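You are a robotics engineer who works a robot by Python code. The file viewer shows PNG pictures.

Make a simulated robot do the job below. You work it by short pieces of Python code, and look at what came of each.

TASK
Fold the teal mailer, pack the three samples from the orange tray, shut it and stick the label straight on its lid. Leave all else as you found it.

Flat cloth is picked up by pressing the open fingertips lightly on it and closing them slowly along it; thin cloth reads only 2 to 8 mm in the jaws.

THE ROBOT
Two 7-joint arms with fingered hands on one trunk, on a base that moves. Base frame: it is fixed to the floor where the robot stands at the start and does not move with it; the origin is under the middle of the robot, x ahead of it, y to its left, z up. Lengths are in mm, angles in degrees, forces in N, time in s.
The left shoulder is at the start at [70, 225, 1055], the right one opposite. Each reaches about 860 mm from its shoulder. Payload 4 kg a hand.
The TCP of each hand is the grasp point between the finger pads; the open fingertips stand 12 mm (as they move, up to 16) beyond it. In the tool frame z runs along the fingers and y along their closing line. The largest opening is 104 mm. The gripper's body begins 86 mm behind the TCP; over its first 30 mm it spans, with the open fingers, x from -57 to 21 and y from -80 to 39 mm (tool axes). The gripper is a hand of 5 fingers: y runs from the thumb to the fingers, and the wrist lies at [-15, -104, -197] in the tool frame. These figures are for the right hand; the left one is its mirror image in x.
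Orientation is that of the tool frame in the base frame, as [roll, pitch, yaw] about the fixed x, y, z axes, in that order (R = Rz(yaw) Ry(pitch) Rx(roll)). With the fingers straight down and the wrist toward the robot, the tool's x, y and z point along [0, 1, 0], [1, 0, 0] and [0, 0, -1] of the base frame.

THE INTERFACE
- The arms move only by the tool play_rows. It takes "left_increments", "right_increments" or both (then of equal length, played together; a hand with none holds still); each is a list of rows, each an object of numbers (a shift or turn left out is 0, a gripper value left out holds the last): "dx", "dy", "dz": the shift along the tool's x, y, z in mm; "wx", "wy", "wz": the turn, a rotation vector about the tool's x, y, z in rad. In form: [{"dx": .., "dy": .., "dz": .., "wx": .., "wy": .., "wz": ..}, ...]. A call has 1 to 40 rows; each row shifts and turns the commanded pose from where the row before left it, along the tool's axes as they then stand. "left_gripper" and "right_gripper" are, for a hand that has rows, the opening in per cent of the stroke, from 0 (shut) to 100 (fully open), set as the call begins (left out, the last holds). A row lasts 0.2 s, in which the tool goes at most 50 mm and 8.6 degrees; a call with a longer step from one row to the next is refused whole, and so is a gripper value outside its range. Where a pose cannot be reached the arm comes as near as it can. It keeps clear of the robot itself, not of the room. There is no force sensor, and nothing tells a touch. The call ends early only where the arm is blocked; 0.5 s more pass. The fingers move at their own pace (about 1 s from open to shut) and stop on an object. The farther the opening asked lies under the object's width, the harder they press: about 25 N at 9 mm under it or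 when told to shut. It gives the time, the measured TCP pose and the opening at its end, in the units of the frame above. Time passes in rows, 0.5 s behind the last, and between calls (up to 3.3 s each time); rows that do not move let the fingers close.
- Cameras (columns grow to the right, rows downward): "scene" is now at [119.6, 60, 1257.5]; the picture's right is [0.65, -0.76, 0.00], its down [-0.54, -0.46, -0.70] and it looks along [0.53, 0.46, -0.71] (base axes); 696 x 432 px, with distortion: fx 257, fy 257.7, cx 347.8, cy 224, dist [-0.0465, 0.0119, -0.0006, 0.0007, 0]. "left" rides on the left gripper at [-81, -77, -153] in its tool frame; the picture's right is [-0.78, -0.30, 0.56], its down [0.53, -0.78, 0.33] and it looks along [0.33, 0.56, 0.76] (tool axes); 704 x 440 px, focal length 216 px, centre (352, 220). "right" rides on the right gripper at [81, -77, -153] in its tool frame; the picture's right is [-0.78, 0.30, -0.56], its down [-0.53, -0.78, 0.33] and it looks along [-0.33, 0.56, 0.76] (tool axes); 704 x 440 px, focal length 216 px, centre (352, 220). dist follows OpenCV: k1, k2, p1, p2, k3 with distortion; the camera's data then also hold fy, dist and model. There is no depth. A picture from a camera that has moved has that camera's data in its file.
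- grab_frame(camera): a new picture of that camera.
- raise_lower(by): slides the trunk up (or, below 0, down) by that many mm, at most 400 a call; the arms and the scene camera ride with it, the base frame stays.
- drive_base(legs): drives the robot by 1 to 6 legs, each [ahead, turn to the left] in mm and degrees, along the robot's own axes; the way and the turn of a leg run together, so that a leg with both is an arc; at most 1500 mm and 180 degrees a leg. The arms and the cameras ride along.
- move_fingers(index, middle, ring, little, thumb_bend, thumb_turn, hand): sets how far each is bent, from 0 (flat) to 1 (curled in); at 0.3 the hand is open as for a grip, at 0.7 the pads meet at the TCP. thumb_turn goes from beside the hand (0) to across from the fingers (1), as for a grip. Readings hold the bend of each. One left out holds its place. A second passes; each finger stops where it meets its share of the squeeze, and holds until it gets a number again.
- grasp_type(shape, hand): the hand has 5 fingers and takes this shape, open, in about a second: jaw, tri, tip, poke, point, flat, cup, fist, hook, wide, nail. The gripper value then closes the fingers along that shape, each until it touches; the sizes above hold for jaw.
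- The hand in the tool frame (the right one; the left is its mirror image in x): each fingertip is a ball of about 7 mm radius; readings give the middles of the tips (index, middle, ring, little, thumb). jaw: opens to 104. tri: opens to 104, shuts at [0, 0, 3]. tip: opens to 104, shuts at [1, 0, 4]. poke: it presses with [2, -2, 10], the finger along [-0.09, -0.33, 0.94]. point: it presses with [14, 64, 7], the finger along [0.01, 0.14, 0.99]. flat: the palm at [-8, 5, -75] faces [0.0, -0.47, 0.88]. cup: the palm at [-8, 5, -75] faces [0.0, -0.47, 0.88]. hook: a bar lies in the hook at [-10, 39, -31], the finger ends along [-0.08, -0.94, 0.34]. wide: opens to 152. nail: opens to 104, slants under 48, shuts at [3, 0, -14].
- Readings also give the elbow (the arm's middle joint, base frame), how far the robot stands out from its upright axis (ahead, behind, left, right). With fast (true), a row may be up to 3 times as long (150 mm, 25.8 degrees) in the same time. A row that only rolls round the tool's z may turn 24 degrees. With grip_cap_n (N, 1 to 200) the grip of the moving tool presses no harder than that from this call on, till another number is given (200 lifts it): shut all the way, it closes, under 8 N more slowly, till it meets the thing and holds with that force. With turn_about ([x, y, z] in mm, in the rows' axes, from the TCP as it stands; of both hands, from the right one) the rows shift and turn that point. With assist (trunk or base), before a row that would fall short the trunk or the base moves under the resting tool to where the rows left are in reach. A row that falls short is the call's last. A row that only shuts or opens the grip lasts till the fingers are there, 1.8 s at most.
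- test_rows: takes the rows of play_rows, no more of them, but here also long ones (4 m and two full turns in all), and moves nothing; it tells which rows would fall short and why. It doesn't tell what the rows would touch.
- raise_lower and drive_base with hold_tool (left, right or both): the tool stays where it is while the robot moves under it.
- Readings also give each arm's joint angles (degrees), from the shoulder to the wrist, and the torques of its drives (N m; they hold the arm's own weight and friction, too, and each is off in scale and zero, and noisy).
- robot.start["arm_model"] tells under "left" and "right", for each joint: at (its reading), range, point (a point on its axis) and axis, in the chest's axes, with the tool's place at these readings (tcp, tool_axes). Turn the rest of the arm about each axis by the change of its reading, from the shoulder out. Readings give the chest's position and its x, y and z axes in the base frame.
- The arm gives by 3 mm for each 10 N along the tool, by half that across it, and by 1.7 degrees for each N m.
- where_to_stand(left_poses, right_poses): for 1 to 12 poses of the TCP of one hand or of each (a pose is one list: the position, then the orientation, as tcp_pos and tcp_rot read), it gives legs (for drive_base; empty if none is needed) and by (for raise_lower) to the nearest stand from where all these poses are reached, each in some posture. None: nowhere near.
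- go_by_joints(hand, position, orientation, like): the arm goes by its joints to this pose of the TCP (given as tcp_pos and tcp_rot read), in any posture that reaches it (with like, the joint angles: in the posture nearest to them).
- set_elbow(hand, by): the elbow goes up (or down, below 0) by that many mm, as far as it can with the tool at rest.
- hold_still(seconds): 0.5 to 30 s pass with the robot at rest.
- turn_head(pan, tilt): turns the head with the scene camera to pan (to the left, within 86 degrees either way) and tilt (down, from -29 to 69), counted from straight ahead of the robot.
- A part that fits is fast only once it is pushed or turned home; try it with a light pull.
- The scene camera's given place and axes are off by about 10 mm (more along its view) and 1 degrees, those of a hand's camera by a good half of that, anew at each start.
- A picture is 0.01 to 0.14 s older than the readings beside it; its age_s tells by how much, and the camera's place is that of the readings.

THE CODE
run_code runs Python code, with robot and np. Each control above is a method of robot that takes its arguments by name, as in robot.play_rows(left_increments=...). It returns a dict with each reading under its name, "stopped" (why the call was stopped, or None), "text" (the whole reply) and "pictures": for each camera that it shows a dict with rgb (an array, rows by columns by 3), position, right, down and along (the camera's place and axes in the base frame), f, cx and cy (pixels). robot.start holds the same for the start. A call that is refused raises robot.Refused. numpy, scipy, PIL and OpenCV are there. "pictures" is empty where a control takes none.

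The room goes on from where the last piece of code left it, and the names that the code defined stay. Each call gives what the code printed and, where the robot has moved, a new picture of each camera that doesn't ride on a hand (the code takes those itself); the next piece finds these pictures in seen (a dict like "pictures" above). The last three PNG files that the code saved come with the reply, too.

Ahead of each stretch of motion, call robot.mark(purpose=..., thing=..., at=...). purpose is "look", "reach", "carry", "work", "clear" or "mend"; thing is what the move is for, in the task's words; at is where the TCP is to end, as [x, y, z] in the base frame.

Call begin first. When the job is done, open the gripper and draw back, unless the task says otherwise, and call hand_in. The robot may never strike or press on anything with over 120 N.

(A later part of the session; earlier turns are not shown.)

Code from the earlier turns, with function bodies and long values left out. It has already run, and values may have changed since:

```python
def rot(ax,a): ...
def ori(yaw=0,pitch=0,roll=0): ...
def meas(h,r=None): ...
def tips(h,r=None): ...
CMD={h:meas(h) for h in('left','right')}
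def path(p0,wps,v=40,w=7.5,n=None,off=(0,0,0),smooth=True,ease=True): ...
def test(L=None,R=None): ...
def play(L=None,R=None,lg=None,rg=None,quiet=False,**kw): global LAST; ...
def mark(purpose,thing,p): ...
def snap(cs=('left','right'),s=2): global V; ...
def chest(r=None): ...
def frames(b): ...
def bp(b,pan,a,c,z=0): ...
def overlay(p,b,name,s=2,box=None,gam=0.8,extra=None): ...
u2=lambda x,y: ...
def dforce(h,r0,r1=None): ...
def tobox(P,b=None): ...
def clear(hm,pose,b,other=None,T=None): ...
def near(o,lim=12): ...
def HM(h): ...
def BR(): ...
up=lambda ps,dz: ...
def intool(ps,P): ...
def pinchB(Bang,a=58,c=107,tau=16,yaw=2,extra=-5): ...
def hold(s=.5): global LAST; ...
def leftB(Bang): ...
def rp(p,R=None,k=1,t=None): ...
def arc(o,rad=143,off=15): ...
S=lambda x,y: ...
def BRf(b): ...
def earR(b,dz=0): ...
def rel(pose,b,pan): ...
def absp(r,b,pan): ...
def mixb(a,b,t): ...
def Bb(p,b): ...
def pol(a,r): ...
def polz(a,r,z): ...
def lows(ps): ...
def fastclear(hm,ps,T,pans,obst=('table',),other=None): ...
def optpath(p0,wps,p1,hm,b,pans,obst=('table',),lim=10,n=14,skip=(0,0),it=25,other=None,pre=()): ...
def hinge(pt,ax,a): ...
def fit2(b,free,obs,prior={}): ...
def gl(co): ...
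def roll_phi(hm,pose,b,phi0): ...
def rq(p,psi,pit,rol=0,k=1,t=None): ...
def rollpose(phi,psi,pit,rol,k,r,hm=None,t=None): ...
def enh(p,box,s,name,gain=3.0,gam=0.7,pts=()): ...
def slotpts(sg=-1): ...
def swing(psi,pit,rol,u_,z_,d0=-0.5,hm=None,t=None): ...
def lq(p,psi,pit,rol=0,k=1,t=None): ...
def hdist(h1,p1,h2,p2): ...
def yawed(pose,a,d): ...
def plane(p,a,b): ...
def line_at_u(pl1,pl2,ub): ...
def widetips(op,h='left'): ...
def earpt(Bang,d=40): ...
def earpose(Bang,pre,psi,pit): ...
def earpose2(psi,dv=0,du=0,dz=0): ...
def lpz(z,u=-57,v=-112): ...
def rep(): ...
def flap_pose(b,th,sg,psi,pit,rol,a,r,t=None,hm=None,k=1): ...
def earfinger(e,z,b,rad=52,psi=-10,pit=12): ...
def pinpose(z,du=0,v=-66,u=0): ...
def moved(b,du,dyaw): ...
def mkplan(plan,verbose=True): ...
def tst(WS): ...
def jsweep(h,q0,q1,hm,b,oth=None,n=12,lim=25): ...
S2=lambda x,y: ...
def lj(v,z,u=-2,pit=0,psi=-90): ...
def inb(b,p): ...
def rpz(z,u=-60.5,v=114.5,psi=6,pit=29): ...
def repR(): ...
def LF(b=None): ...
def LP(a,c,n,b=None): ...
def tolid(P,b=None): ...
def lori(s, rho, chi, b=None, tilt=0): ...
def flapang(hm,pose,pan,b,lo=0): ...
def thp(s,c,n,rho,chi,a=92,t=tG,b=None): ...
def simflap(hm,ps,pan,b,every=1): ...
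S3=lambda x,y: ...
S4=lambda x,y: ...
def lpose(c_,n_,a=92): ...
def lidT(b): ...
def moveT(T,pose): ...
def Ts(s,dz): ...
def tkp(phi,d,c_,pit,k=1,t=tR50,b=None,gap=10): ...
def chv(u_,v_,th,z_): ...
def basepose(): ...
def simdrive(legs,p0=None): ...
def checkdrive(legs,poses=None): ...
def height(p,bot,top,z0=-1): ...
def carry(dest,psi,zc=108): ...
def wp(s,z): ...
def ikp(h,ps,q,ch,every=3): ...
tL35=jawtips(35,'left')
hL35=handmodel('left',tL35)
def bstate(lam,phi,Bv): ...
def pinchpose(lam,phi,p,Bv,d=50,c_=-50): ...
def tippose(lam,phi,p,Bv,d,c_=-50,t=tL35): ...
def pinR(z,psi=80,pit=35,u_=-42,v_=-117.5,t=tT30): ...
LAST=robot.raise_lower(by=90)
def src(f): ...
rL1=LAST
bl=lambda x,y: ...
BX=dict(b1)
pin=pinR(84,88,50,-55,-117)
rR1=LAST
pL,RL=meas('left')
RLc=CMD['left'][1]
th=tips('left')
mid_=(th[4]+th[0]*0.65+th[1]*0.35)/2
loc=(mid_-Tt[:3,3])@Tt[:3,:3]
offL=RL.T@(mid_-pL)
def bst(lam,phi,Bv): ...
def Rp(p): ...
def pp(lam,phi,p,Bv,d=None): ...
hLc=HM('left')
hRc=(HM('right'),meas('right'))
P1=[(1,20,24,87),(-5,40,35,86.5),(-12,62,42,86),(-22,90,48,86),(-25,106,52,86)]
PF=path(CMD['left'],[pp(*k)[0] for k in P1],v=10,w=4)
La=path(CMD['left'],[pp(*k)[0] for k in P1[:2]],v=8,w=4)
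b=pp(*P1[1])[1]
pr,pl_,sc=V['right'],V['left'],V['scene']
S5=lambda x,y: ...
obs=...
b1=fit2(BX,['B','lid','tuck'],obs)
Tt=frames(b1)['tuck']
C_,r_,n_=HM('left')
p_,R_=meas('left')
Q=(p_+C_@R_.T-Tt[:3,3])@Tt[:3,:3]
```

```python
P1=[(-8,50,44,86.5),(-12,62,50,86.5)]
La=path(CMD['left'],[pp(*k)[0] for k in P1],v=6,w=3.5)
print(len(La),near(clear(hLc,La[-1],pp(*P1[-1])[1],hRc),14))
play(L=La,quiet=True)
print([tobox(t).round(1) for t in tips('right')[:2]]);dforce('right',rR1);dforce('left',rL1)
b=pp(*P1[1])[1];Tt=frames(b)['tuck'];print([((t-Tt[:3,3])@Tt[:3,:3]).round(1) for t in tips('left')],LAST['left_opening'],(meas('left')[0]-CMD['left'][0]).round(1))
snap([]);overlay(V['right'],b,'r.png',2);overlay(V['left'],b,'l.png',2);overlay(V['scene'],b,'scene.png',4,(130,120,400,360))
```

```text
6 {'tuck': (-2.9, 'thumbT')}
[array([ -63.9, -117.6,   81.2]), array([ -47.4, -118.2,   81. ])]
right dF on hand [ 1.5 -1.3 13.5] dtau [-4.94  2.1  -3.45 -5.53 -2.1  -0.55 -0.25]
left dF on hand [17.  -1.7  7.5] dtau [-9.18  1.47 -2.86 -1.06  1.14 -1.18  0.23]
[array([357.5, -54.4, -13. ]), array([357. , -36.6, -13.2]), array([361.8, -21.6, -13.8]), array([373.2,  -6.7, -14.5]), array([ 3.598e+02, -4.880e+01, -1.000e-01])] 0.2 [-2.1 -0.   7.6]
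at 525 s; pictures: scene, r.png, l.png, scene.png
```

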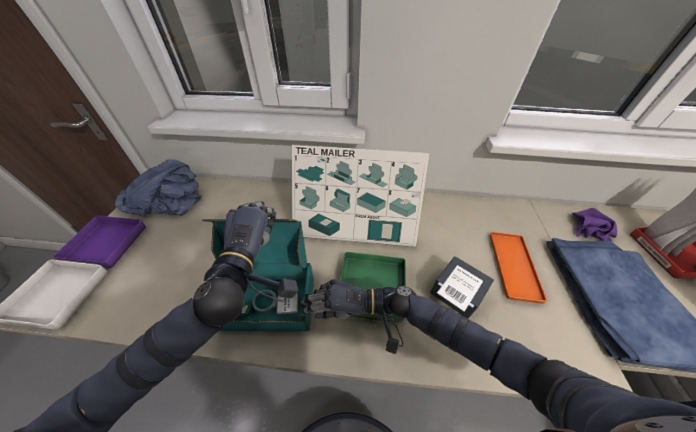

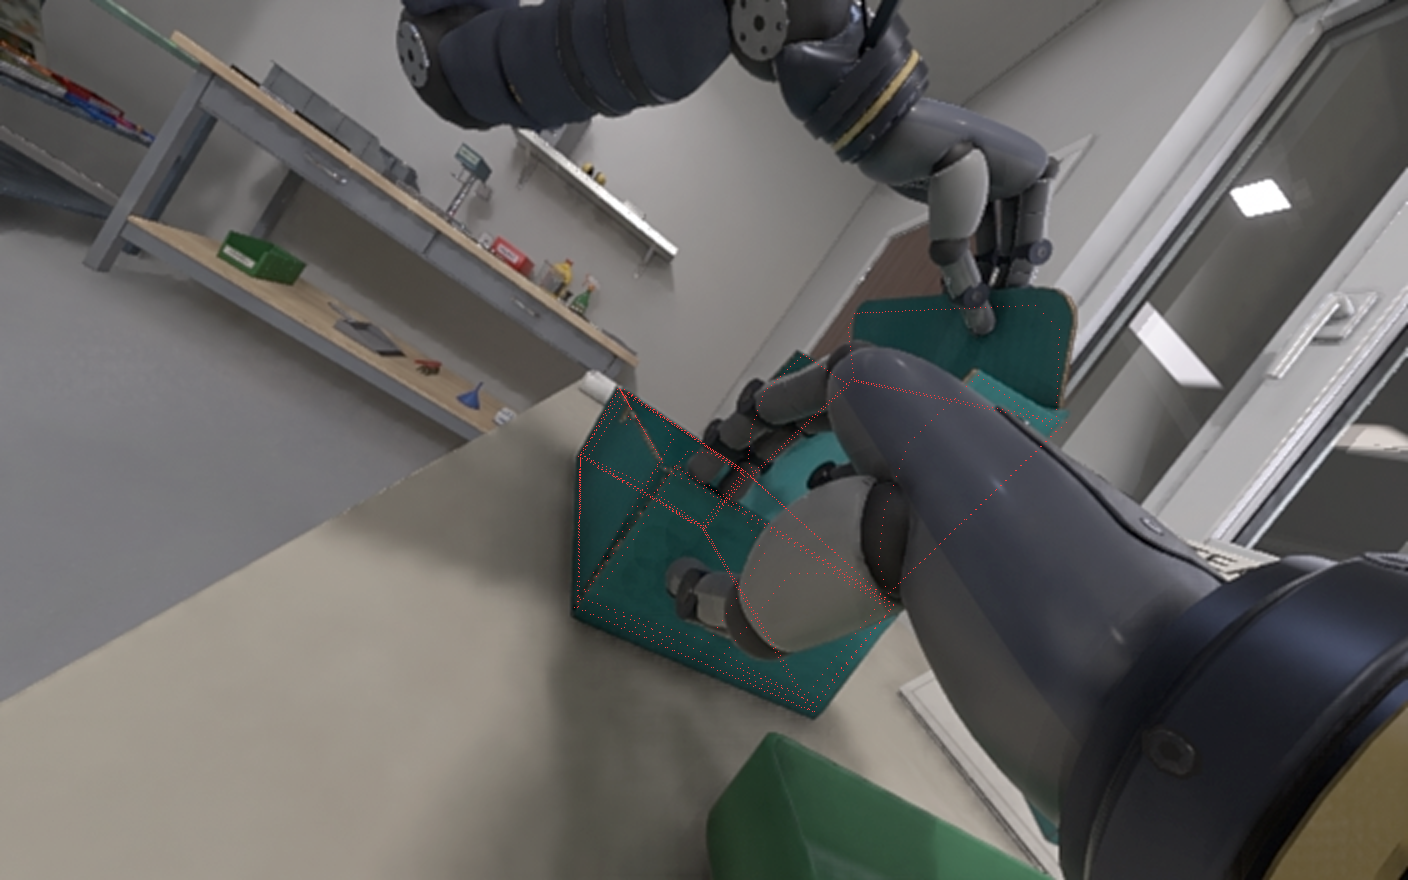

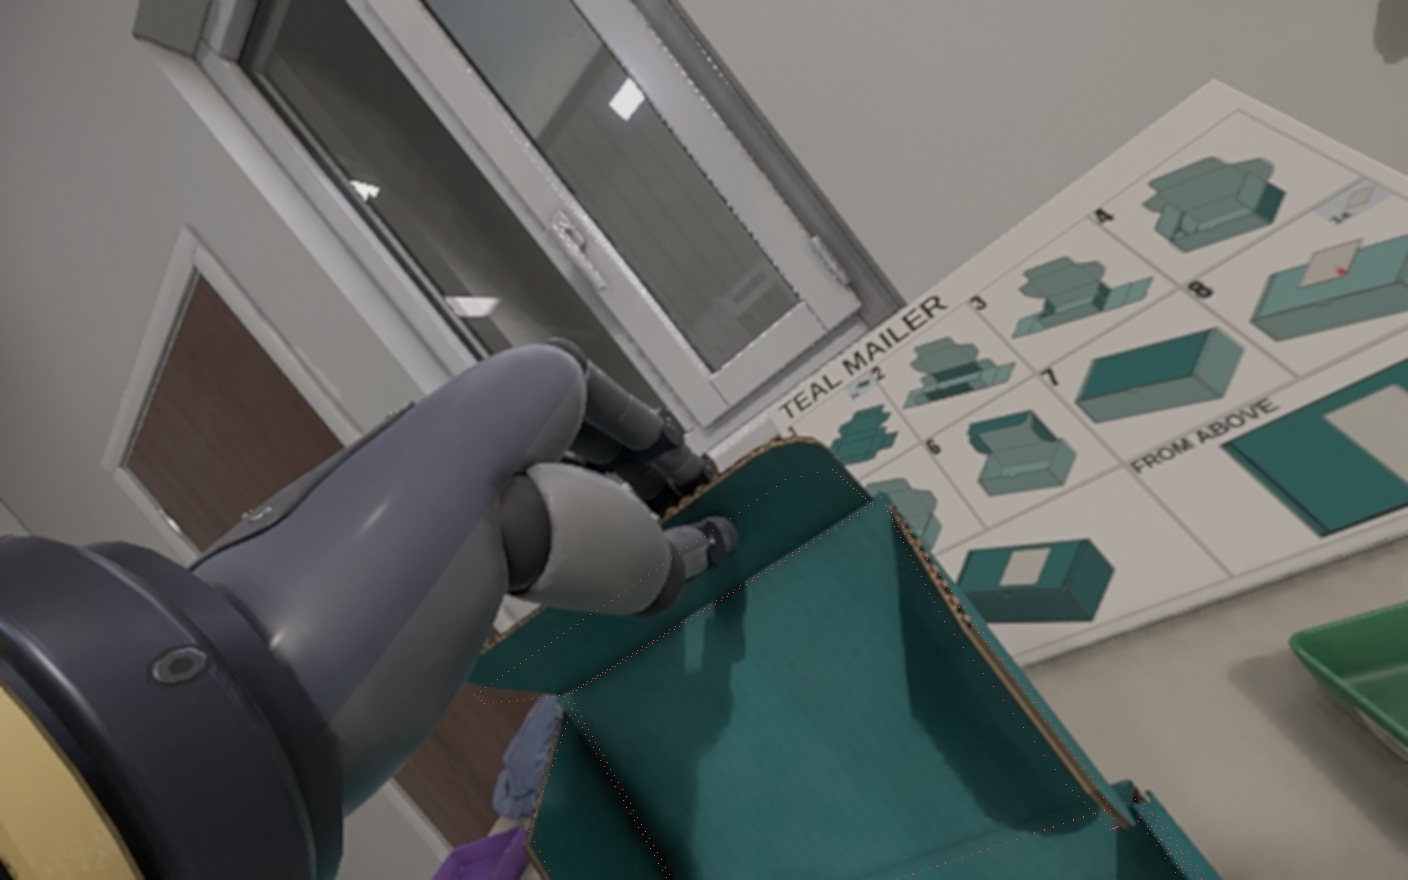

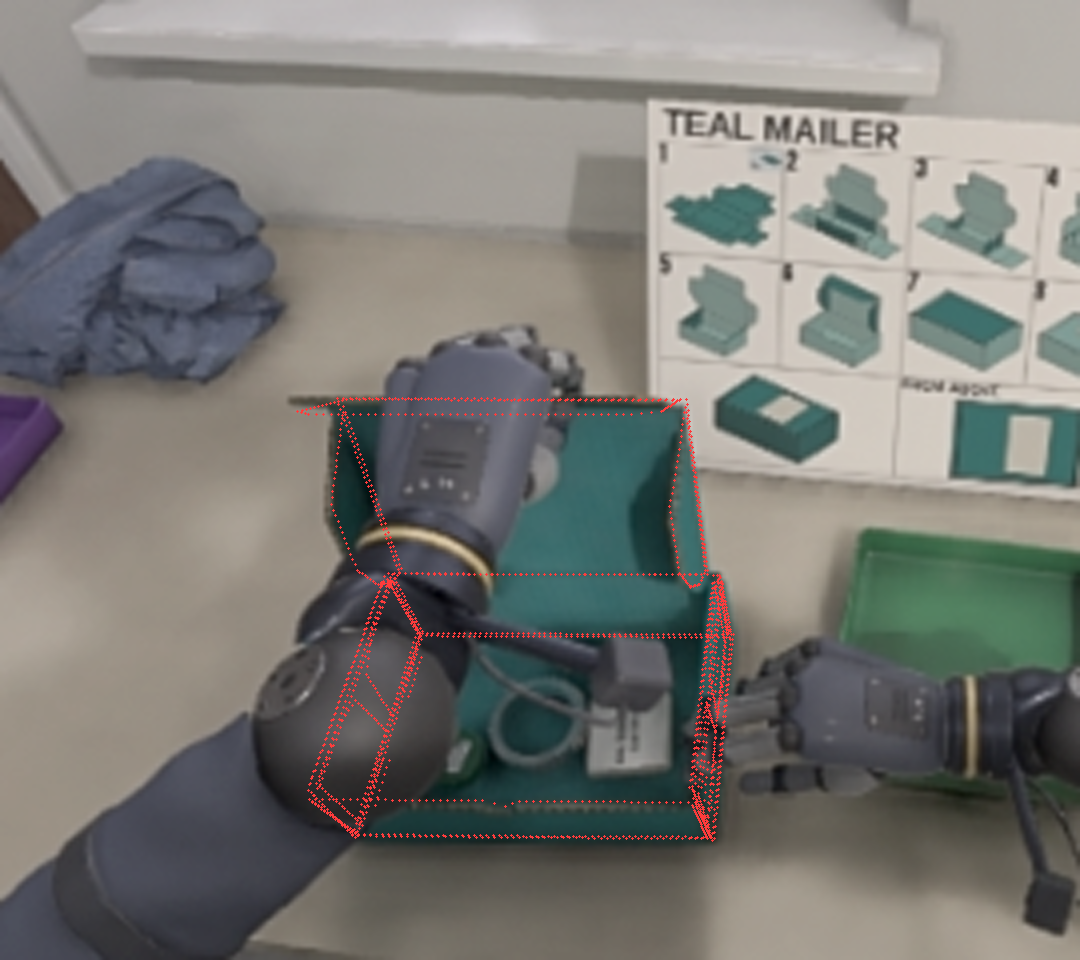

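```python
P1=[(-18,80,53,86.5),(-22,95,54,86.5),(-23,108,54,86.5)]
La=path(CMD['left'],[pp(*k)[0] for k in P1],v=8,w=3.5)
print(len(La),near(clear(hLc,La[-1],pp(*P1[-1])[1],hRc),24))
play(L=La,quiet=True)
print([tobox(t).round(1) for t in tips('right')[:2]]);dforce('right',rR1)
b=pp(*P1[-1])[1];Tt=frames(b)['tuck'];print([((t-Tt[:3,3])@Tt[:3,:3]).round(1) for t in tips('left')],LAST['left_opening'],(meas('left')[0]-CMD['left'][0]).round(1),LAST['left_joint angles'],LAST['left_bend'])
snap([]);overlay(V['right'],b,'r.png',2);overlay(V['left'],b,'l.png',2);overlay(V['scene'],b,'scene.png',4,(130,120,400,360))
```

```text
7 {'tuck': (-5.8, 'thumb3')}
[array([ -63.8, -117. ,   80.7]), array([ -46.7, -117.5,   81.1])]
right dF on hand [ 1.2  0.1 13.4] dtau [-4.87  3.04 -3.54 -5.41 -2.12 -0.66 -0.22]
[array([350. , -55.6, -15.4]), array([350.1, -36.4, -15.6]), array([354.2, -22.9, -16.8]), array([363.6,  -8. , -22.6]), array([358.4, -48.3,  -3.5])] 0.2 [-1.7 -1.2  8.2] [15.1, 31.7, -44.9, 116.9, -45.0, -43.3, 70.2] [0.7, 0.7, 0.71, 0.72, 0.7, 1.0]
at 527 s; pictures: scene, r.png, l.png, scene.png
```

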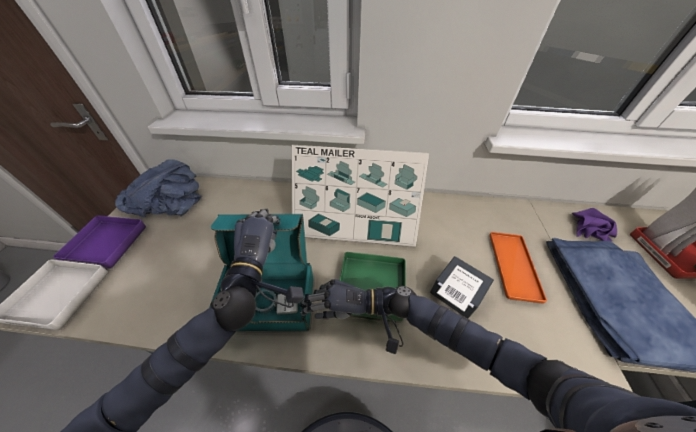

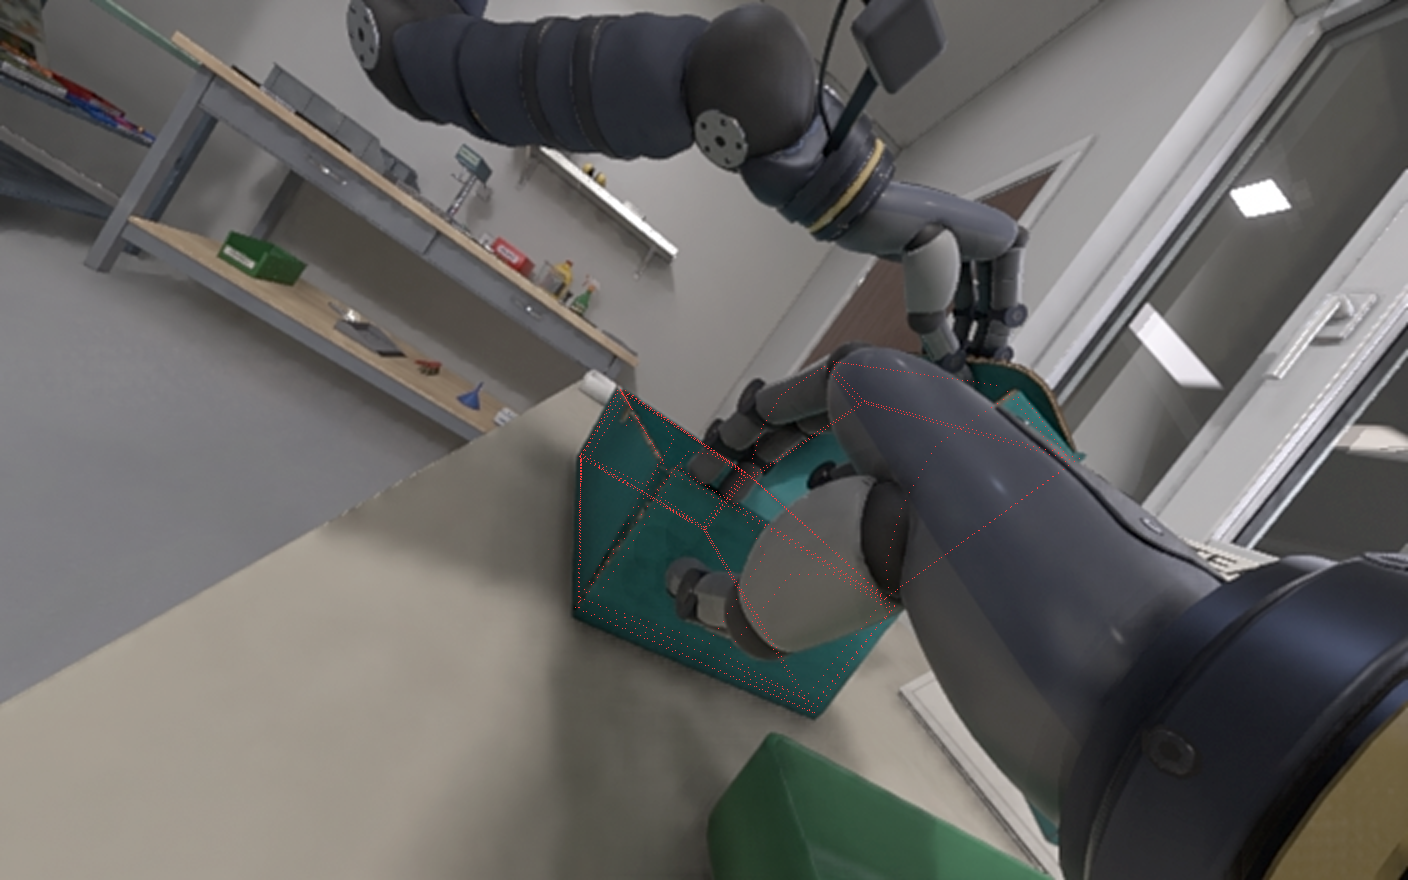

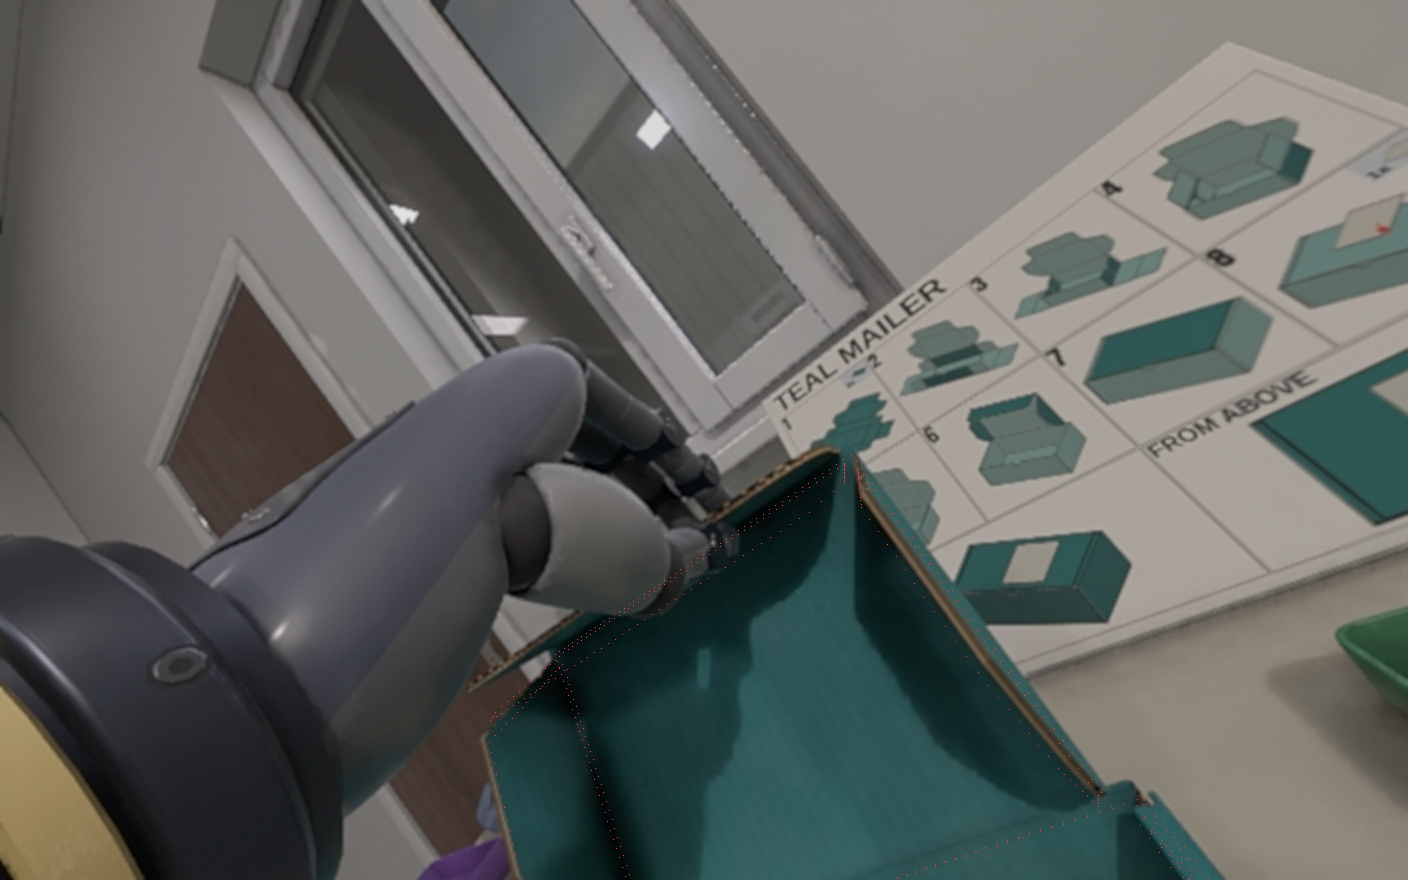

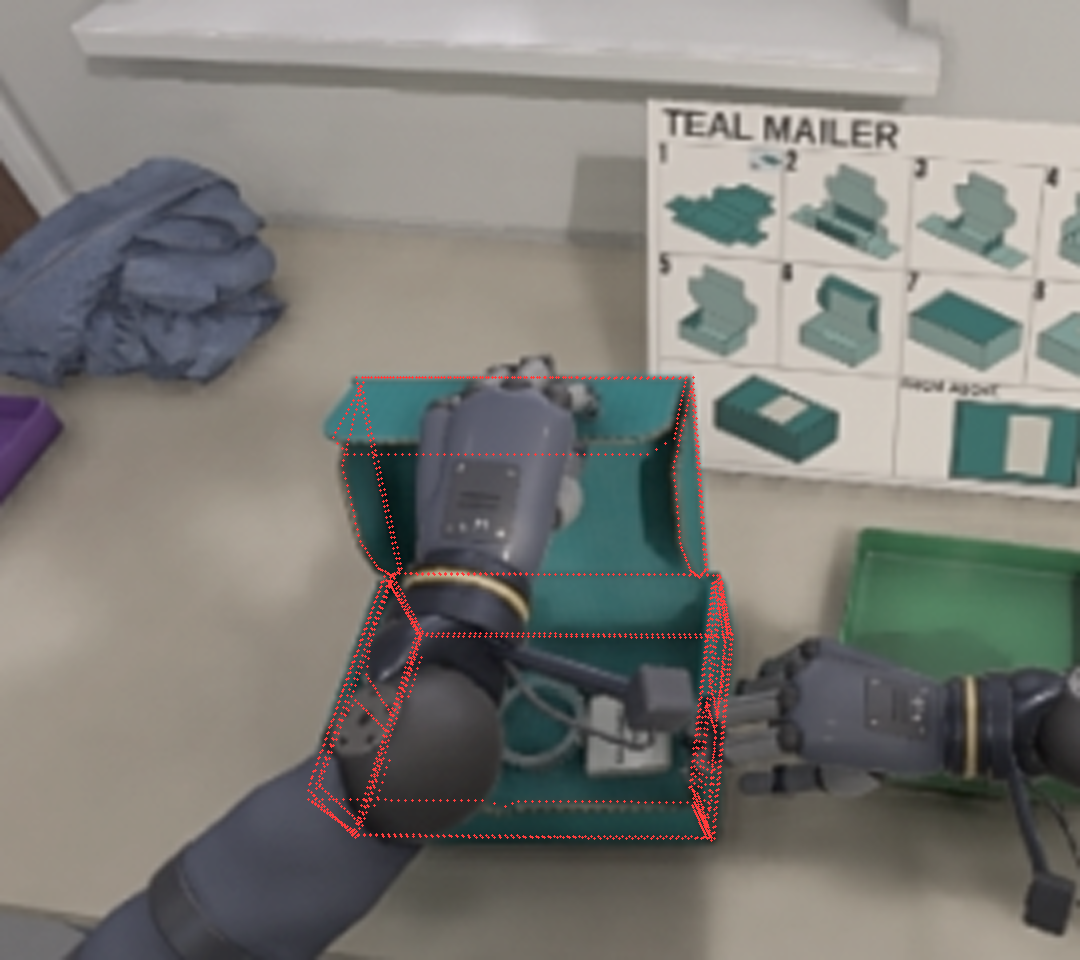

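```python
pr,pl_,sc=V['right'],V['left'],V['scene']
obs=[(pr,'lid',302,-109,-1.5,u2(1085,456)),(pr,'dR',271,-176,-1.5,u2(1014,392)),
(pl_,'tuck',372,90,-1.5,bl(*u2(483,677))),(pl_,'dL',271,176,-1.5,bl(*u2(485,737))),(pl_,'oR',77,-197,-1.5,bl(*u2(1151,794))),(pl_,'lid',302,109,-1.5,bl(*u2(556,657))),
(sc,'lid',302,-109,-1.5,S5(690,376)),(sc,'lid',302,109,-1.5,S5(352,378)),(sc,'tuck',372,90,-1.5,S5(339,441)),(sc,'tuck',372,-90,-1.5,S5(648,440))]
b1=fit2(dict(BX,lid=-20,tuck=98),['B','lid','tuck'],obs,{'B':(87,1)});print('lam',b1['lid']+b1['B']-90)
Tt=frames(b1)['tuck'];print([((t-Tt[:3,3])@Tt[:3,:3]).round(1) for t in tips('left')])
print(tL35)
def tp(lam,phi,p,Bv,d,press=0,t=tL35,c_=-38):
    b=bst(lam,phi,Bv);R_=BR()@ori(0,p);return (bp(b,'tuck',302+d,c_,-9.5+press)-R_@t[1],R_),b
hRc=(HM('right'),meas('right'))
P2=[(0,100,54,87,48),(20,99,51,87,46),(45,99,47,86,43),(58,101,44,85,41),(66,101,43,85,39),(72,99,43,85,38)]
for k in P2:
    g,b=tp(*k);Tt=frames(b)['tuck']
    print(k,tobox(g[0]).round(),'tip',tobox(bp(b,'tuck',372,0,-3)).round(),'fing',tobox(g[0]+g[1]@tL35[1]).round(),near(clear(hL35,g,b,hRc),22),near({k:v for k,v in clear(hRc[0],hRc[1],b).items() if k in('lid','dR','tuck')},30))
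print('F top inner',tobox(bp(BX,'F',-152,50,0)).round(1),tobox(bp(BX,'F',-152,50,-3)).round(1))
```

```text
{'B': 87.6, 'lid': -21.1, 'tuck': 96.2} res [3.8 1.7 3.9 1.5 1.7 4.5 0.1 0.6 2.3 2.6]
lam -23.5
[array([351.7, -55.6,  -5.3]), array([351.9, -36.4,  -5.5]), array([356.1, -22.9,  -5.8]), array([366.6,  -8. ,  -9.5]), array([357.4, -48.3,   8. ])]
[[ -6.     25.2     3.65 ]
 [ 11.     25.375   4.   ]
 [ 27.35   26.2     0.   ]
 [ 42.35   26.45  -14.45 ]
 [ -0.    -26.2     3.   ]]
(0, 100, 54, 87, 48) [ 14. -49. 205.] tip [ 11.   0. 213.] fing [ 32. -38. 223.] {'tuck': (-0.5, 'middleT')} {}
(20, 99, 51, 87, 46) [-34. -49. 182.] tip [-32.   0. 182.] fing [-15. -38. 200.] {'tuck': (-0.5, 'middleT')} {}
(45, 99, 47, 86, 43) [-76. -49. 134.] tip [-66.   0. 124.] fing [-55. -38. 150.] {'tuck': (-0.5, 'middleT')} {'tuck': (22.4, 'middle2'), 'dR': (4.4, 'middle2')}
(58, 101, 44, 85, 41) [-86. -49. 104.] tip [-70.   0.  89.] fing [-65. -38. 118.] {'F': (12.9, 'thumbT'), 'lid': (16.6, 'middle2'), 'tuck': (-0.5, 'middleT')} {'lid': (25.7, 'middle1'), 'tuck': (11.3, 'index2'), 'dR': (2.2, 'middleT')}
(66, 101, 43, 85, 39) [-91. -49.  85.] tip [-70.   0.  67.] fing [-70. -38.  99.] {'F': (16.3, 'thumbT'), 'lid': (11.3, 'middle2'), 'tuck': (-0.5, 'middleT')} {'lid': (14.6, 'middle2'), 'tuck': (4.6, 'indexT'), 'dR': (1.6, 'middleT')}
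(72, 99, 43, 85, 38) [-94. -49.  70.] tip [-71.  -0.  52.] fing [-72. -38.  84.] {'F': (6.7, 'indexT'), 'lid': (8.7, 'middle2'), 'tuck': (-0.5, 'middleT')} {'lid': (7.6, 'middle2'), 'tuck': (4.5, 'indexT'), 'dR': (1.2, 'middleT')}
F top inner [-81.8  50.   73.8] [-84.8  50.   73.6]
at 527 s; pictures: none, as the robot has not moved
```

```python
gA=pp(-13,112,58,87)[0]
gB=[tp(-8,101,57,87,50,11)[0],tp(4,101,54,87,48,11)[0]]
print(tobox(CMD['left'][0]).round(),tobox(gA[0]).round(),[tobox(g[0]).round() for g in gB])
mark('work','teal mailer: shut the lid',tp(70,100,43,85,39,10)[0][0])
play(L=path(CMD['left'],[gA],n=3),R=path(CMD['right'],[up(pin,-18)],n=3),quiet=True)
print([tobox(t).round(1) for t in tips('right')[:2]]);dforce('right',rR1)
play(L=path(gA,[gB[0]],n=3,ease=False)+path(gB[0],[gB[1]],n=3),lg=35,quiet=True)
b=tp(4,101,54,87,48)[1];Tt=frames(b)['tuck'];print([((t-Tt[:3,3])@Tt[:3,:3]).round(1) for t in tips('left')],LAST['left_fingertips'],(meas('left')[0]-CMD['left'][0]).round(1),LAST['left_joint angles'])
snap([]);overlay(V['right'],b,'r.png',2);overlay(V['left'],b,'l.png',2);overlay(V['scene'],b,'scene.png',4,(130,120,400,360))
```

```text
[ 88. -48. 220.] [ 63. -48. 216.] [array([ 34., -49., 198.]), array([  6., -49., 190.])]
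[array([ -65.7, -117.6,   79.4]), array([ -48.1, -118.5,   79.3])]
right dF on hand [ 0.6 -2.3 20.3] dtau [-6.39  3.74 -5.08 -7.76 -3.21 -1.39 -0.28]
[array([350.7, -55.8,  -4.8]), array([349.5, -40.2,  -6.7]), array([354.7, -22.5,  -6.2]), array([359.6,  -6.5, -17.2]), array([392.1, -49.2,  28.2])] [[-6.5, 27.1, 3.5], [9.1, 29.2, 2.8], [26.8, 24.9, -0.2], [42.7, 28.1, -11.8], [0.1, -25.8, 2.7]] [-2.7 -0.6  4.1] [-1.0, 33.6, -44.2, 124.4, -60.9, -46.0, 79.9]
at 530 s; pictures: scene, r.png, l.png, scene.png
```

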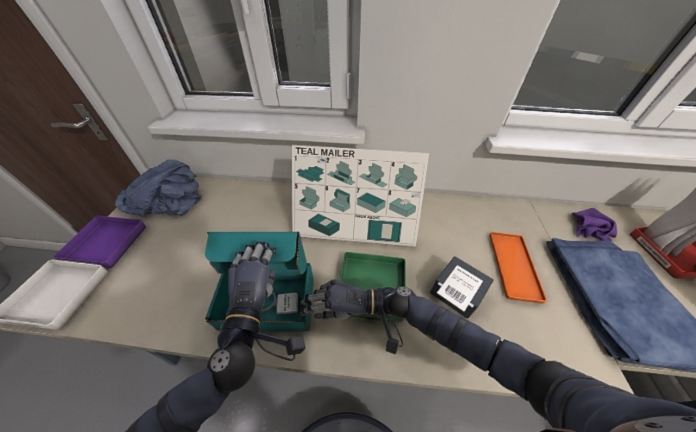

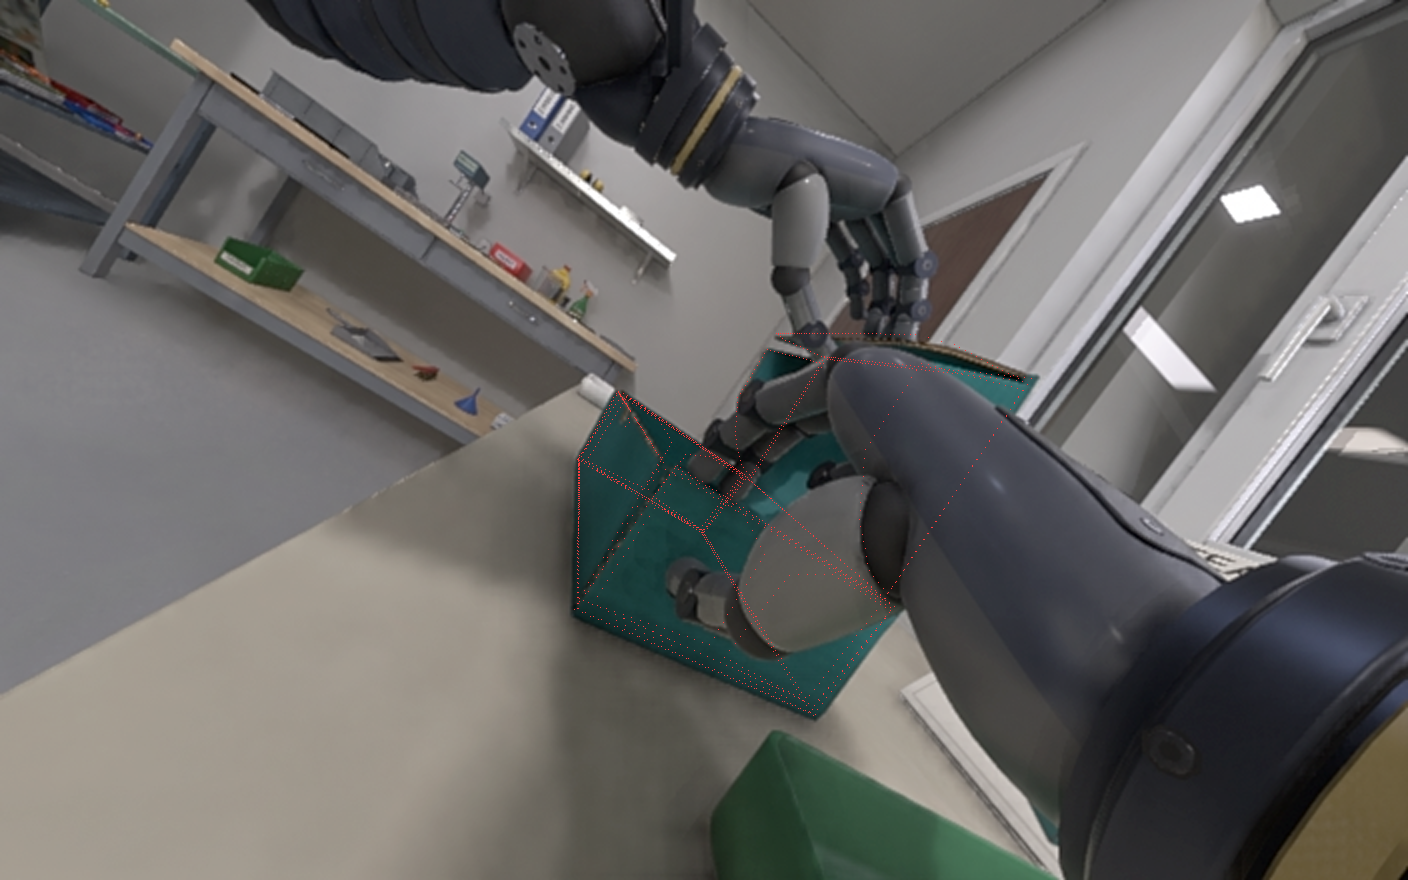

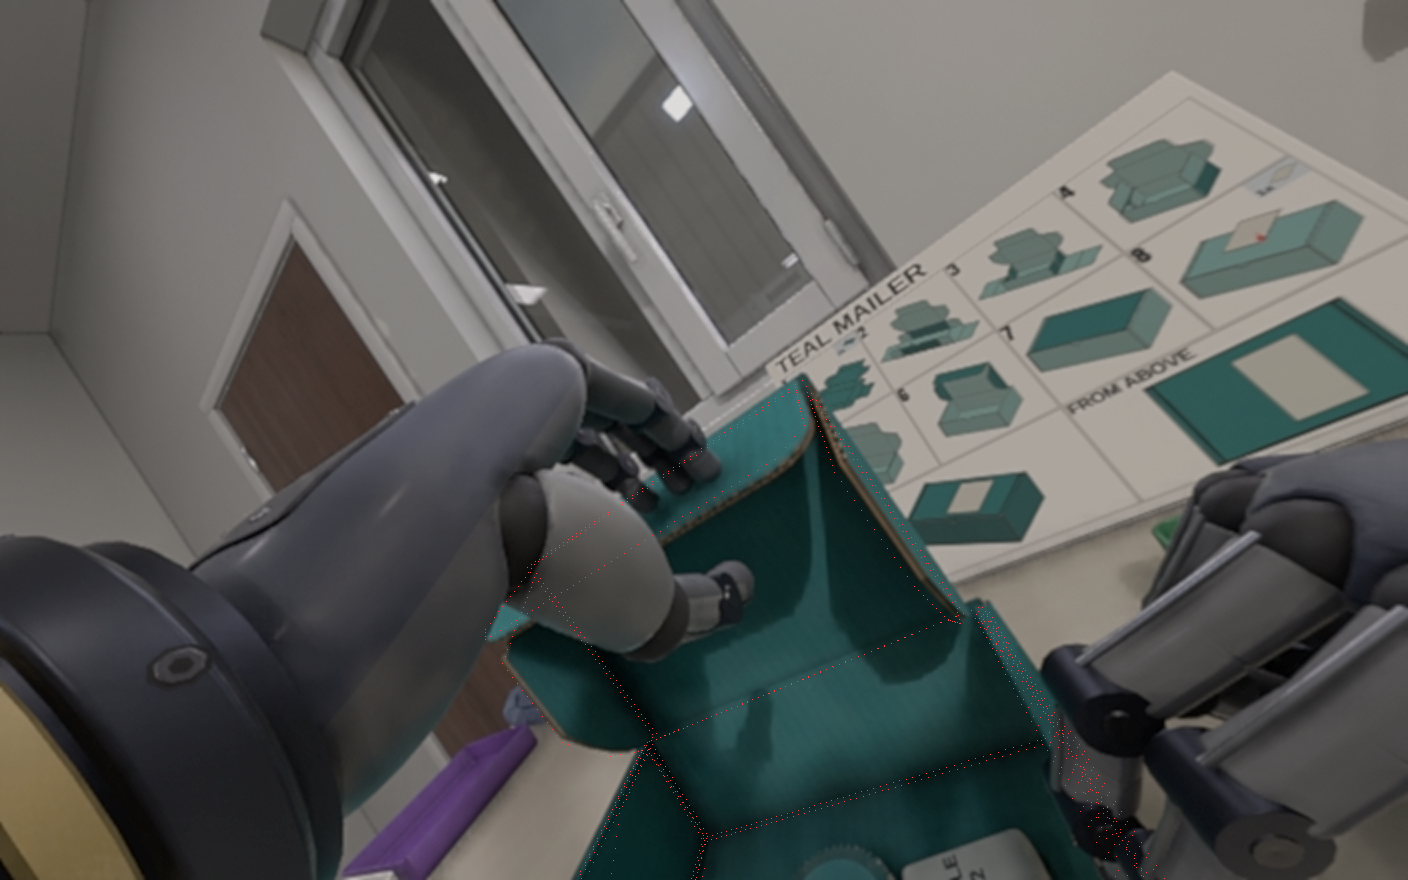

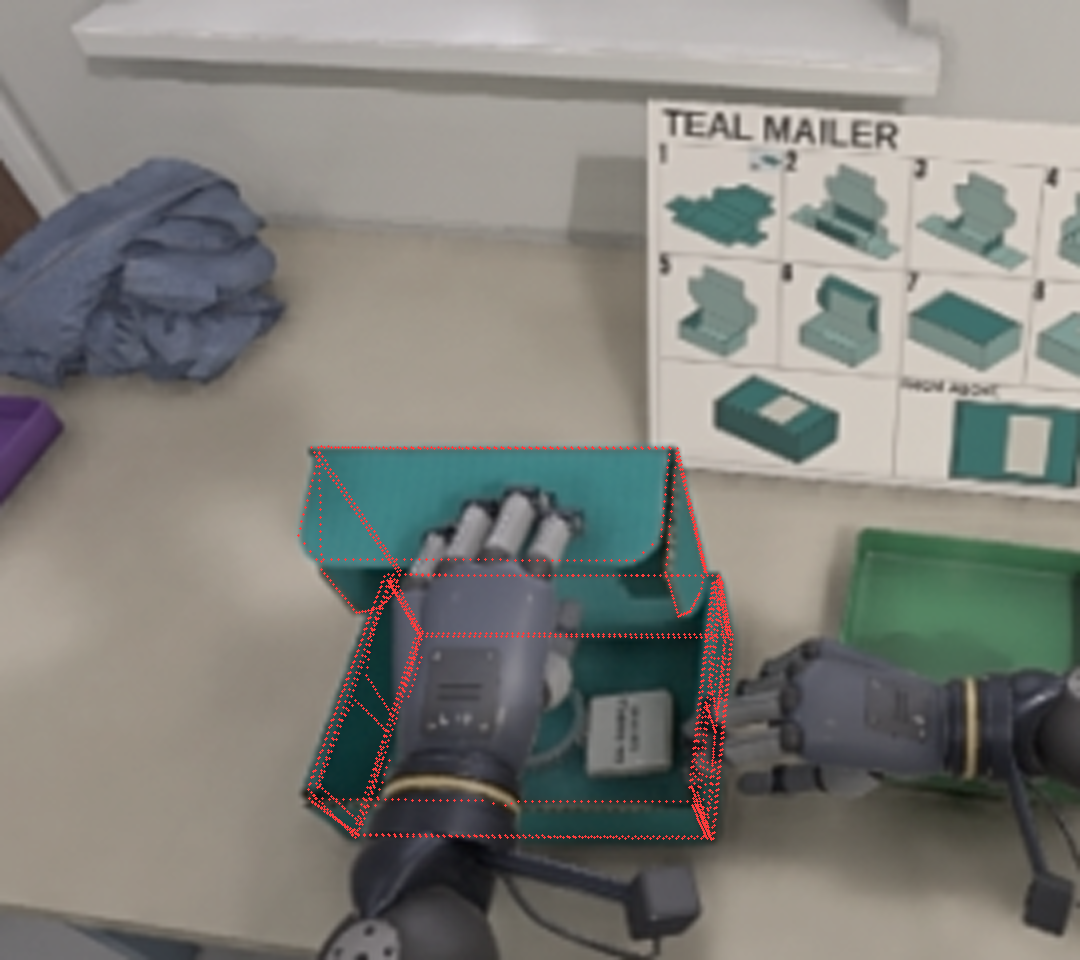

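```python
P2=[(14,101,52.5,86.5,47,10),(27,101,50,86,45.5,10),(40,101,48,86,44,10),(50,101,46,85.5,42.5,10),(58,101,44,85,41,10),(66,101,43,85,39.5,10),(72,99,43,85,38.5,9)]
PT=path(CMD['left'],[tp(*k)[0] for k in P2],v=16)
ikp('left',PT,LAST['left_joint angles'],chest(),3);test(L=PT)
play(L=path(CMD['left'],[tp(*k)[0] for k in P2[:3]],v=14),quiet=True)
b=tp(*P2[2])[1];Tt=frames(b)['tuck'];print([((t-Tt[:3,3])@Tt[:3,:3]).round(1) for t in tips('left')],LAST['left_fingertips'],(meas('left')[0]-CMD['left'][0]).round(1),LAST['left_joint angles'])
print([tobox(t).round(1) for t in tips('right')[:2]]);dforce('right',rR1)
snap([]);overlay(V['right'],b,'r.png',2);overlay(V['left'],b,'l.png',2);overlay(V['scene'],b,'scene.png',4,(130,120,400,360))
```

```text
(0, [-2, 34, -44, 124, -61, -46, 80], 0.0, [-417, -123, 197])
   (3, [-8, 36, -45, 126, -64, -47, 82], 0.0, [-446, -120, 203])
   (6, [-12, 37, -47, 125, -68, -48, 86], 0.0, [-467, -119, 209])
   (9, [-13, 37, -48, 121, -69, -48, 89], 0.0, [-473, -121, 210])
   (11, [-13, 36, -49, 117, -73, -47, 93], 0.0, [-475, -123, 209])
12 rows: every row is in reach
left fingertips at the last pose, as now bent (base frame): [[657.0, 68.0, 867.0], [652.0, 82.0, 869.0], [643.0, 98.0, 871.0], [630.0, 110.0, 882.0], [620.0, 59.0, 834.0]]
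[array([ 3.452e+02, -5.390e+01,  1.000e-01]), array([346.4, -37. ,  -0.9]), array([344.1, -21. ,  -3.8]), array([341.6,  -5.5, -15.7]), array([396.1, -48.1,  -3.8])] [[-5.7, 25.3, 4.1], [11.2, 24.0, 3.2], [27.2, 26.2, 0.2], [42.7, 28.1, -11.8], [0.1, -25.8, 2.7]] [0.1 0.8 1. ] [-11.4, 36.8, -46.1, 125.6, -67.9, -47.7, 85.4]
[array([ -65.9, -117. ,   81.6]), array([ -47.3, -116.7,   80.8])]
right dF on hand [-0.1 -1.5 24.4] dtau [-7.42  5.26 -5.63 -9.93 -3.86 -1.8  -0.33]
at 532 s; pictures: scene, r.png, l.png, scene.png
```

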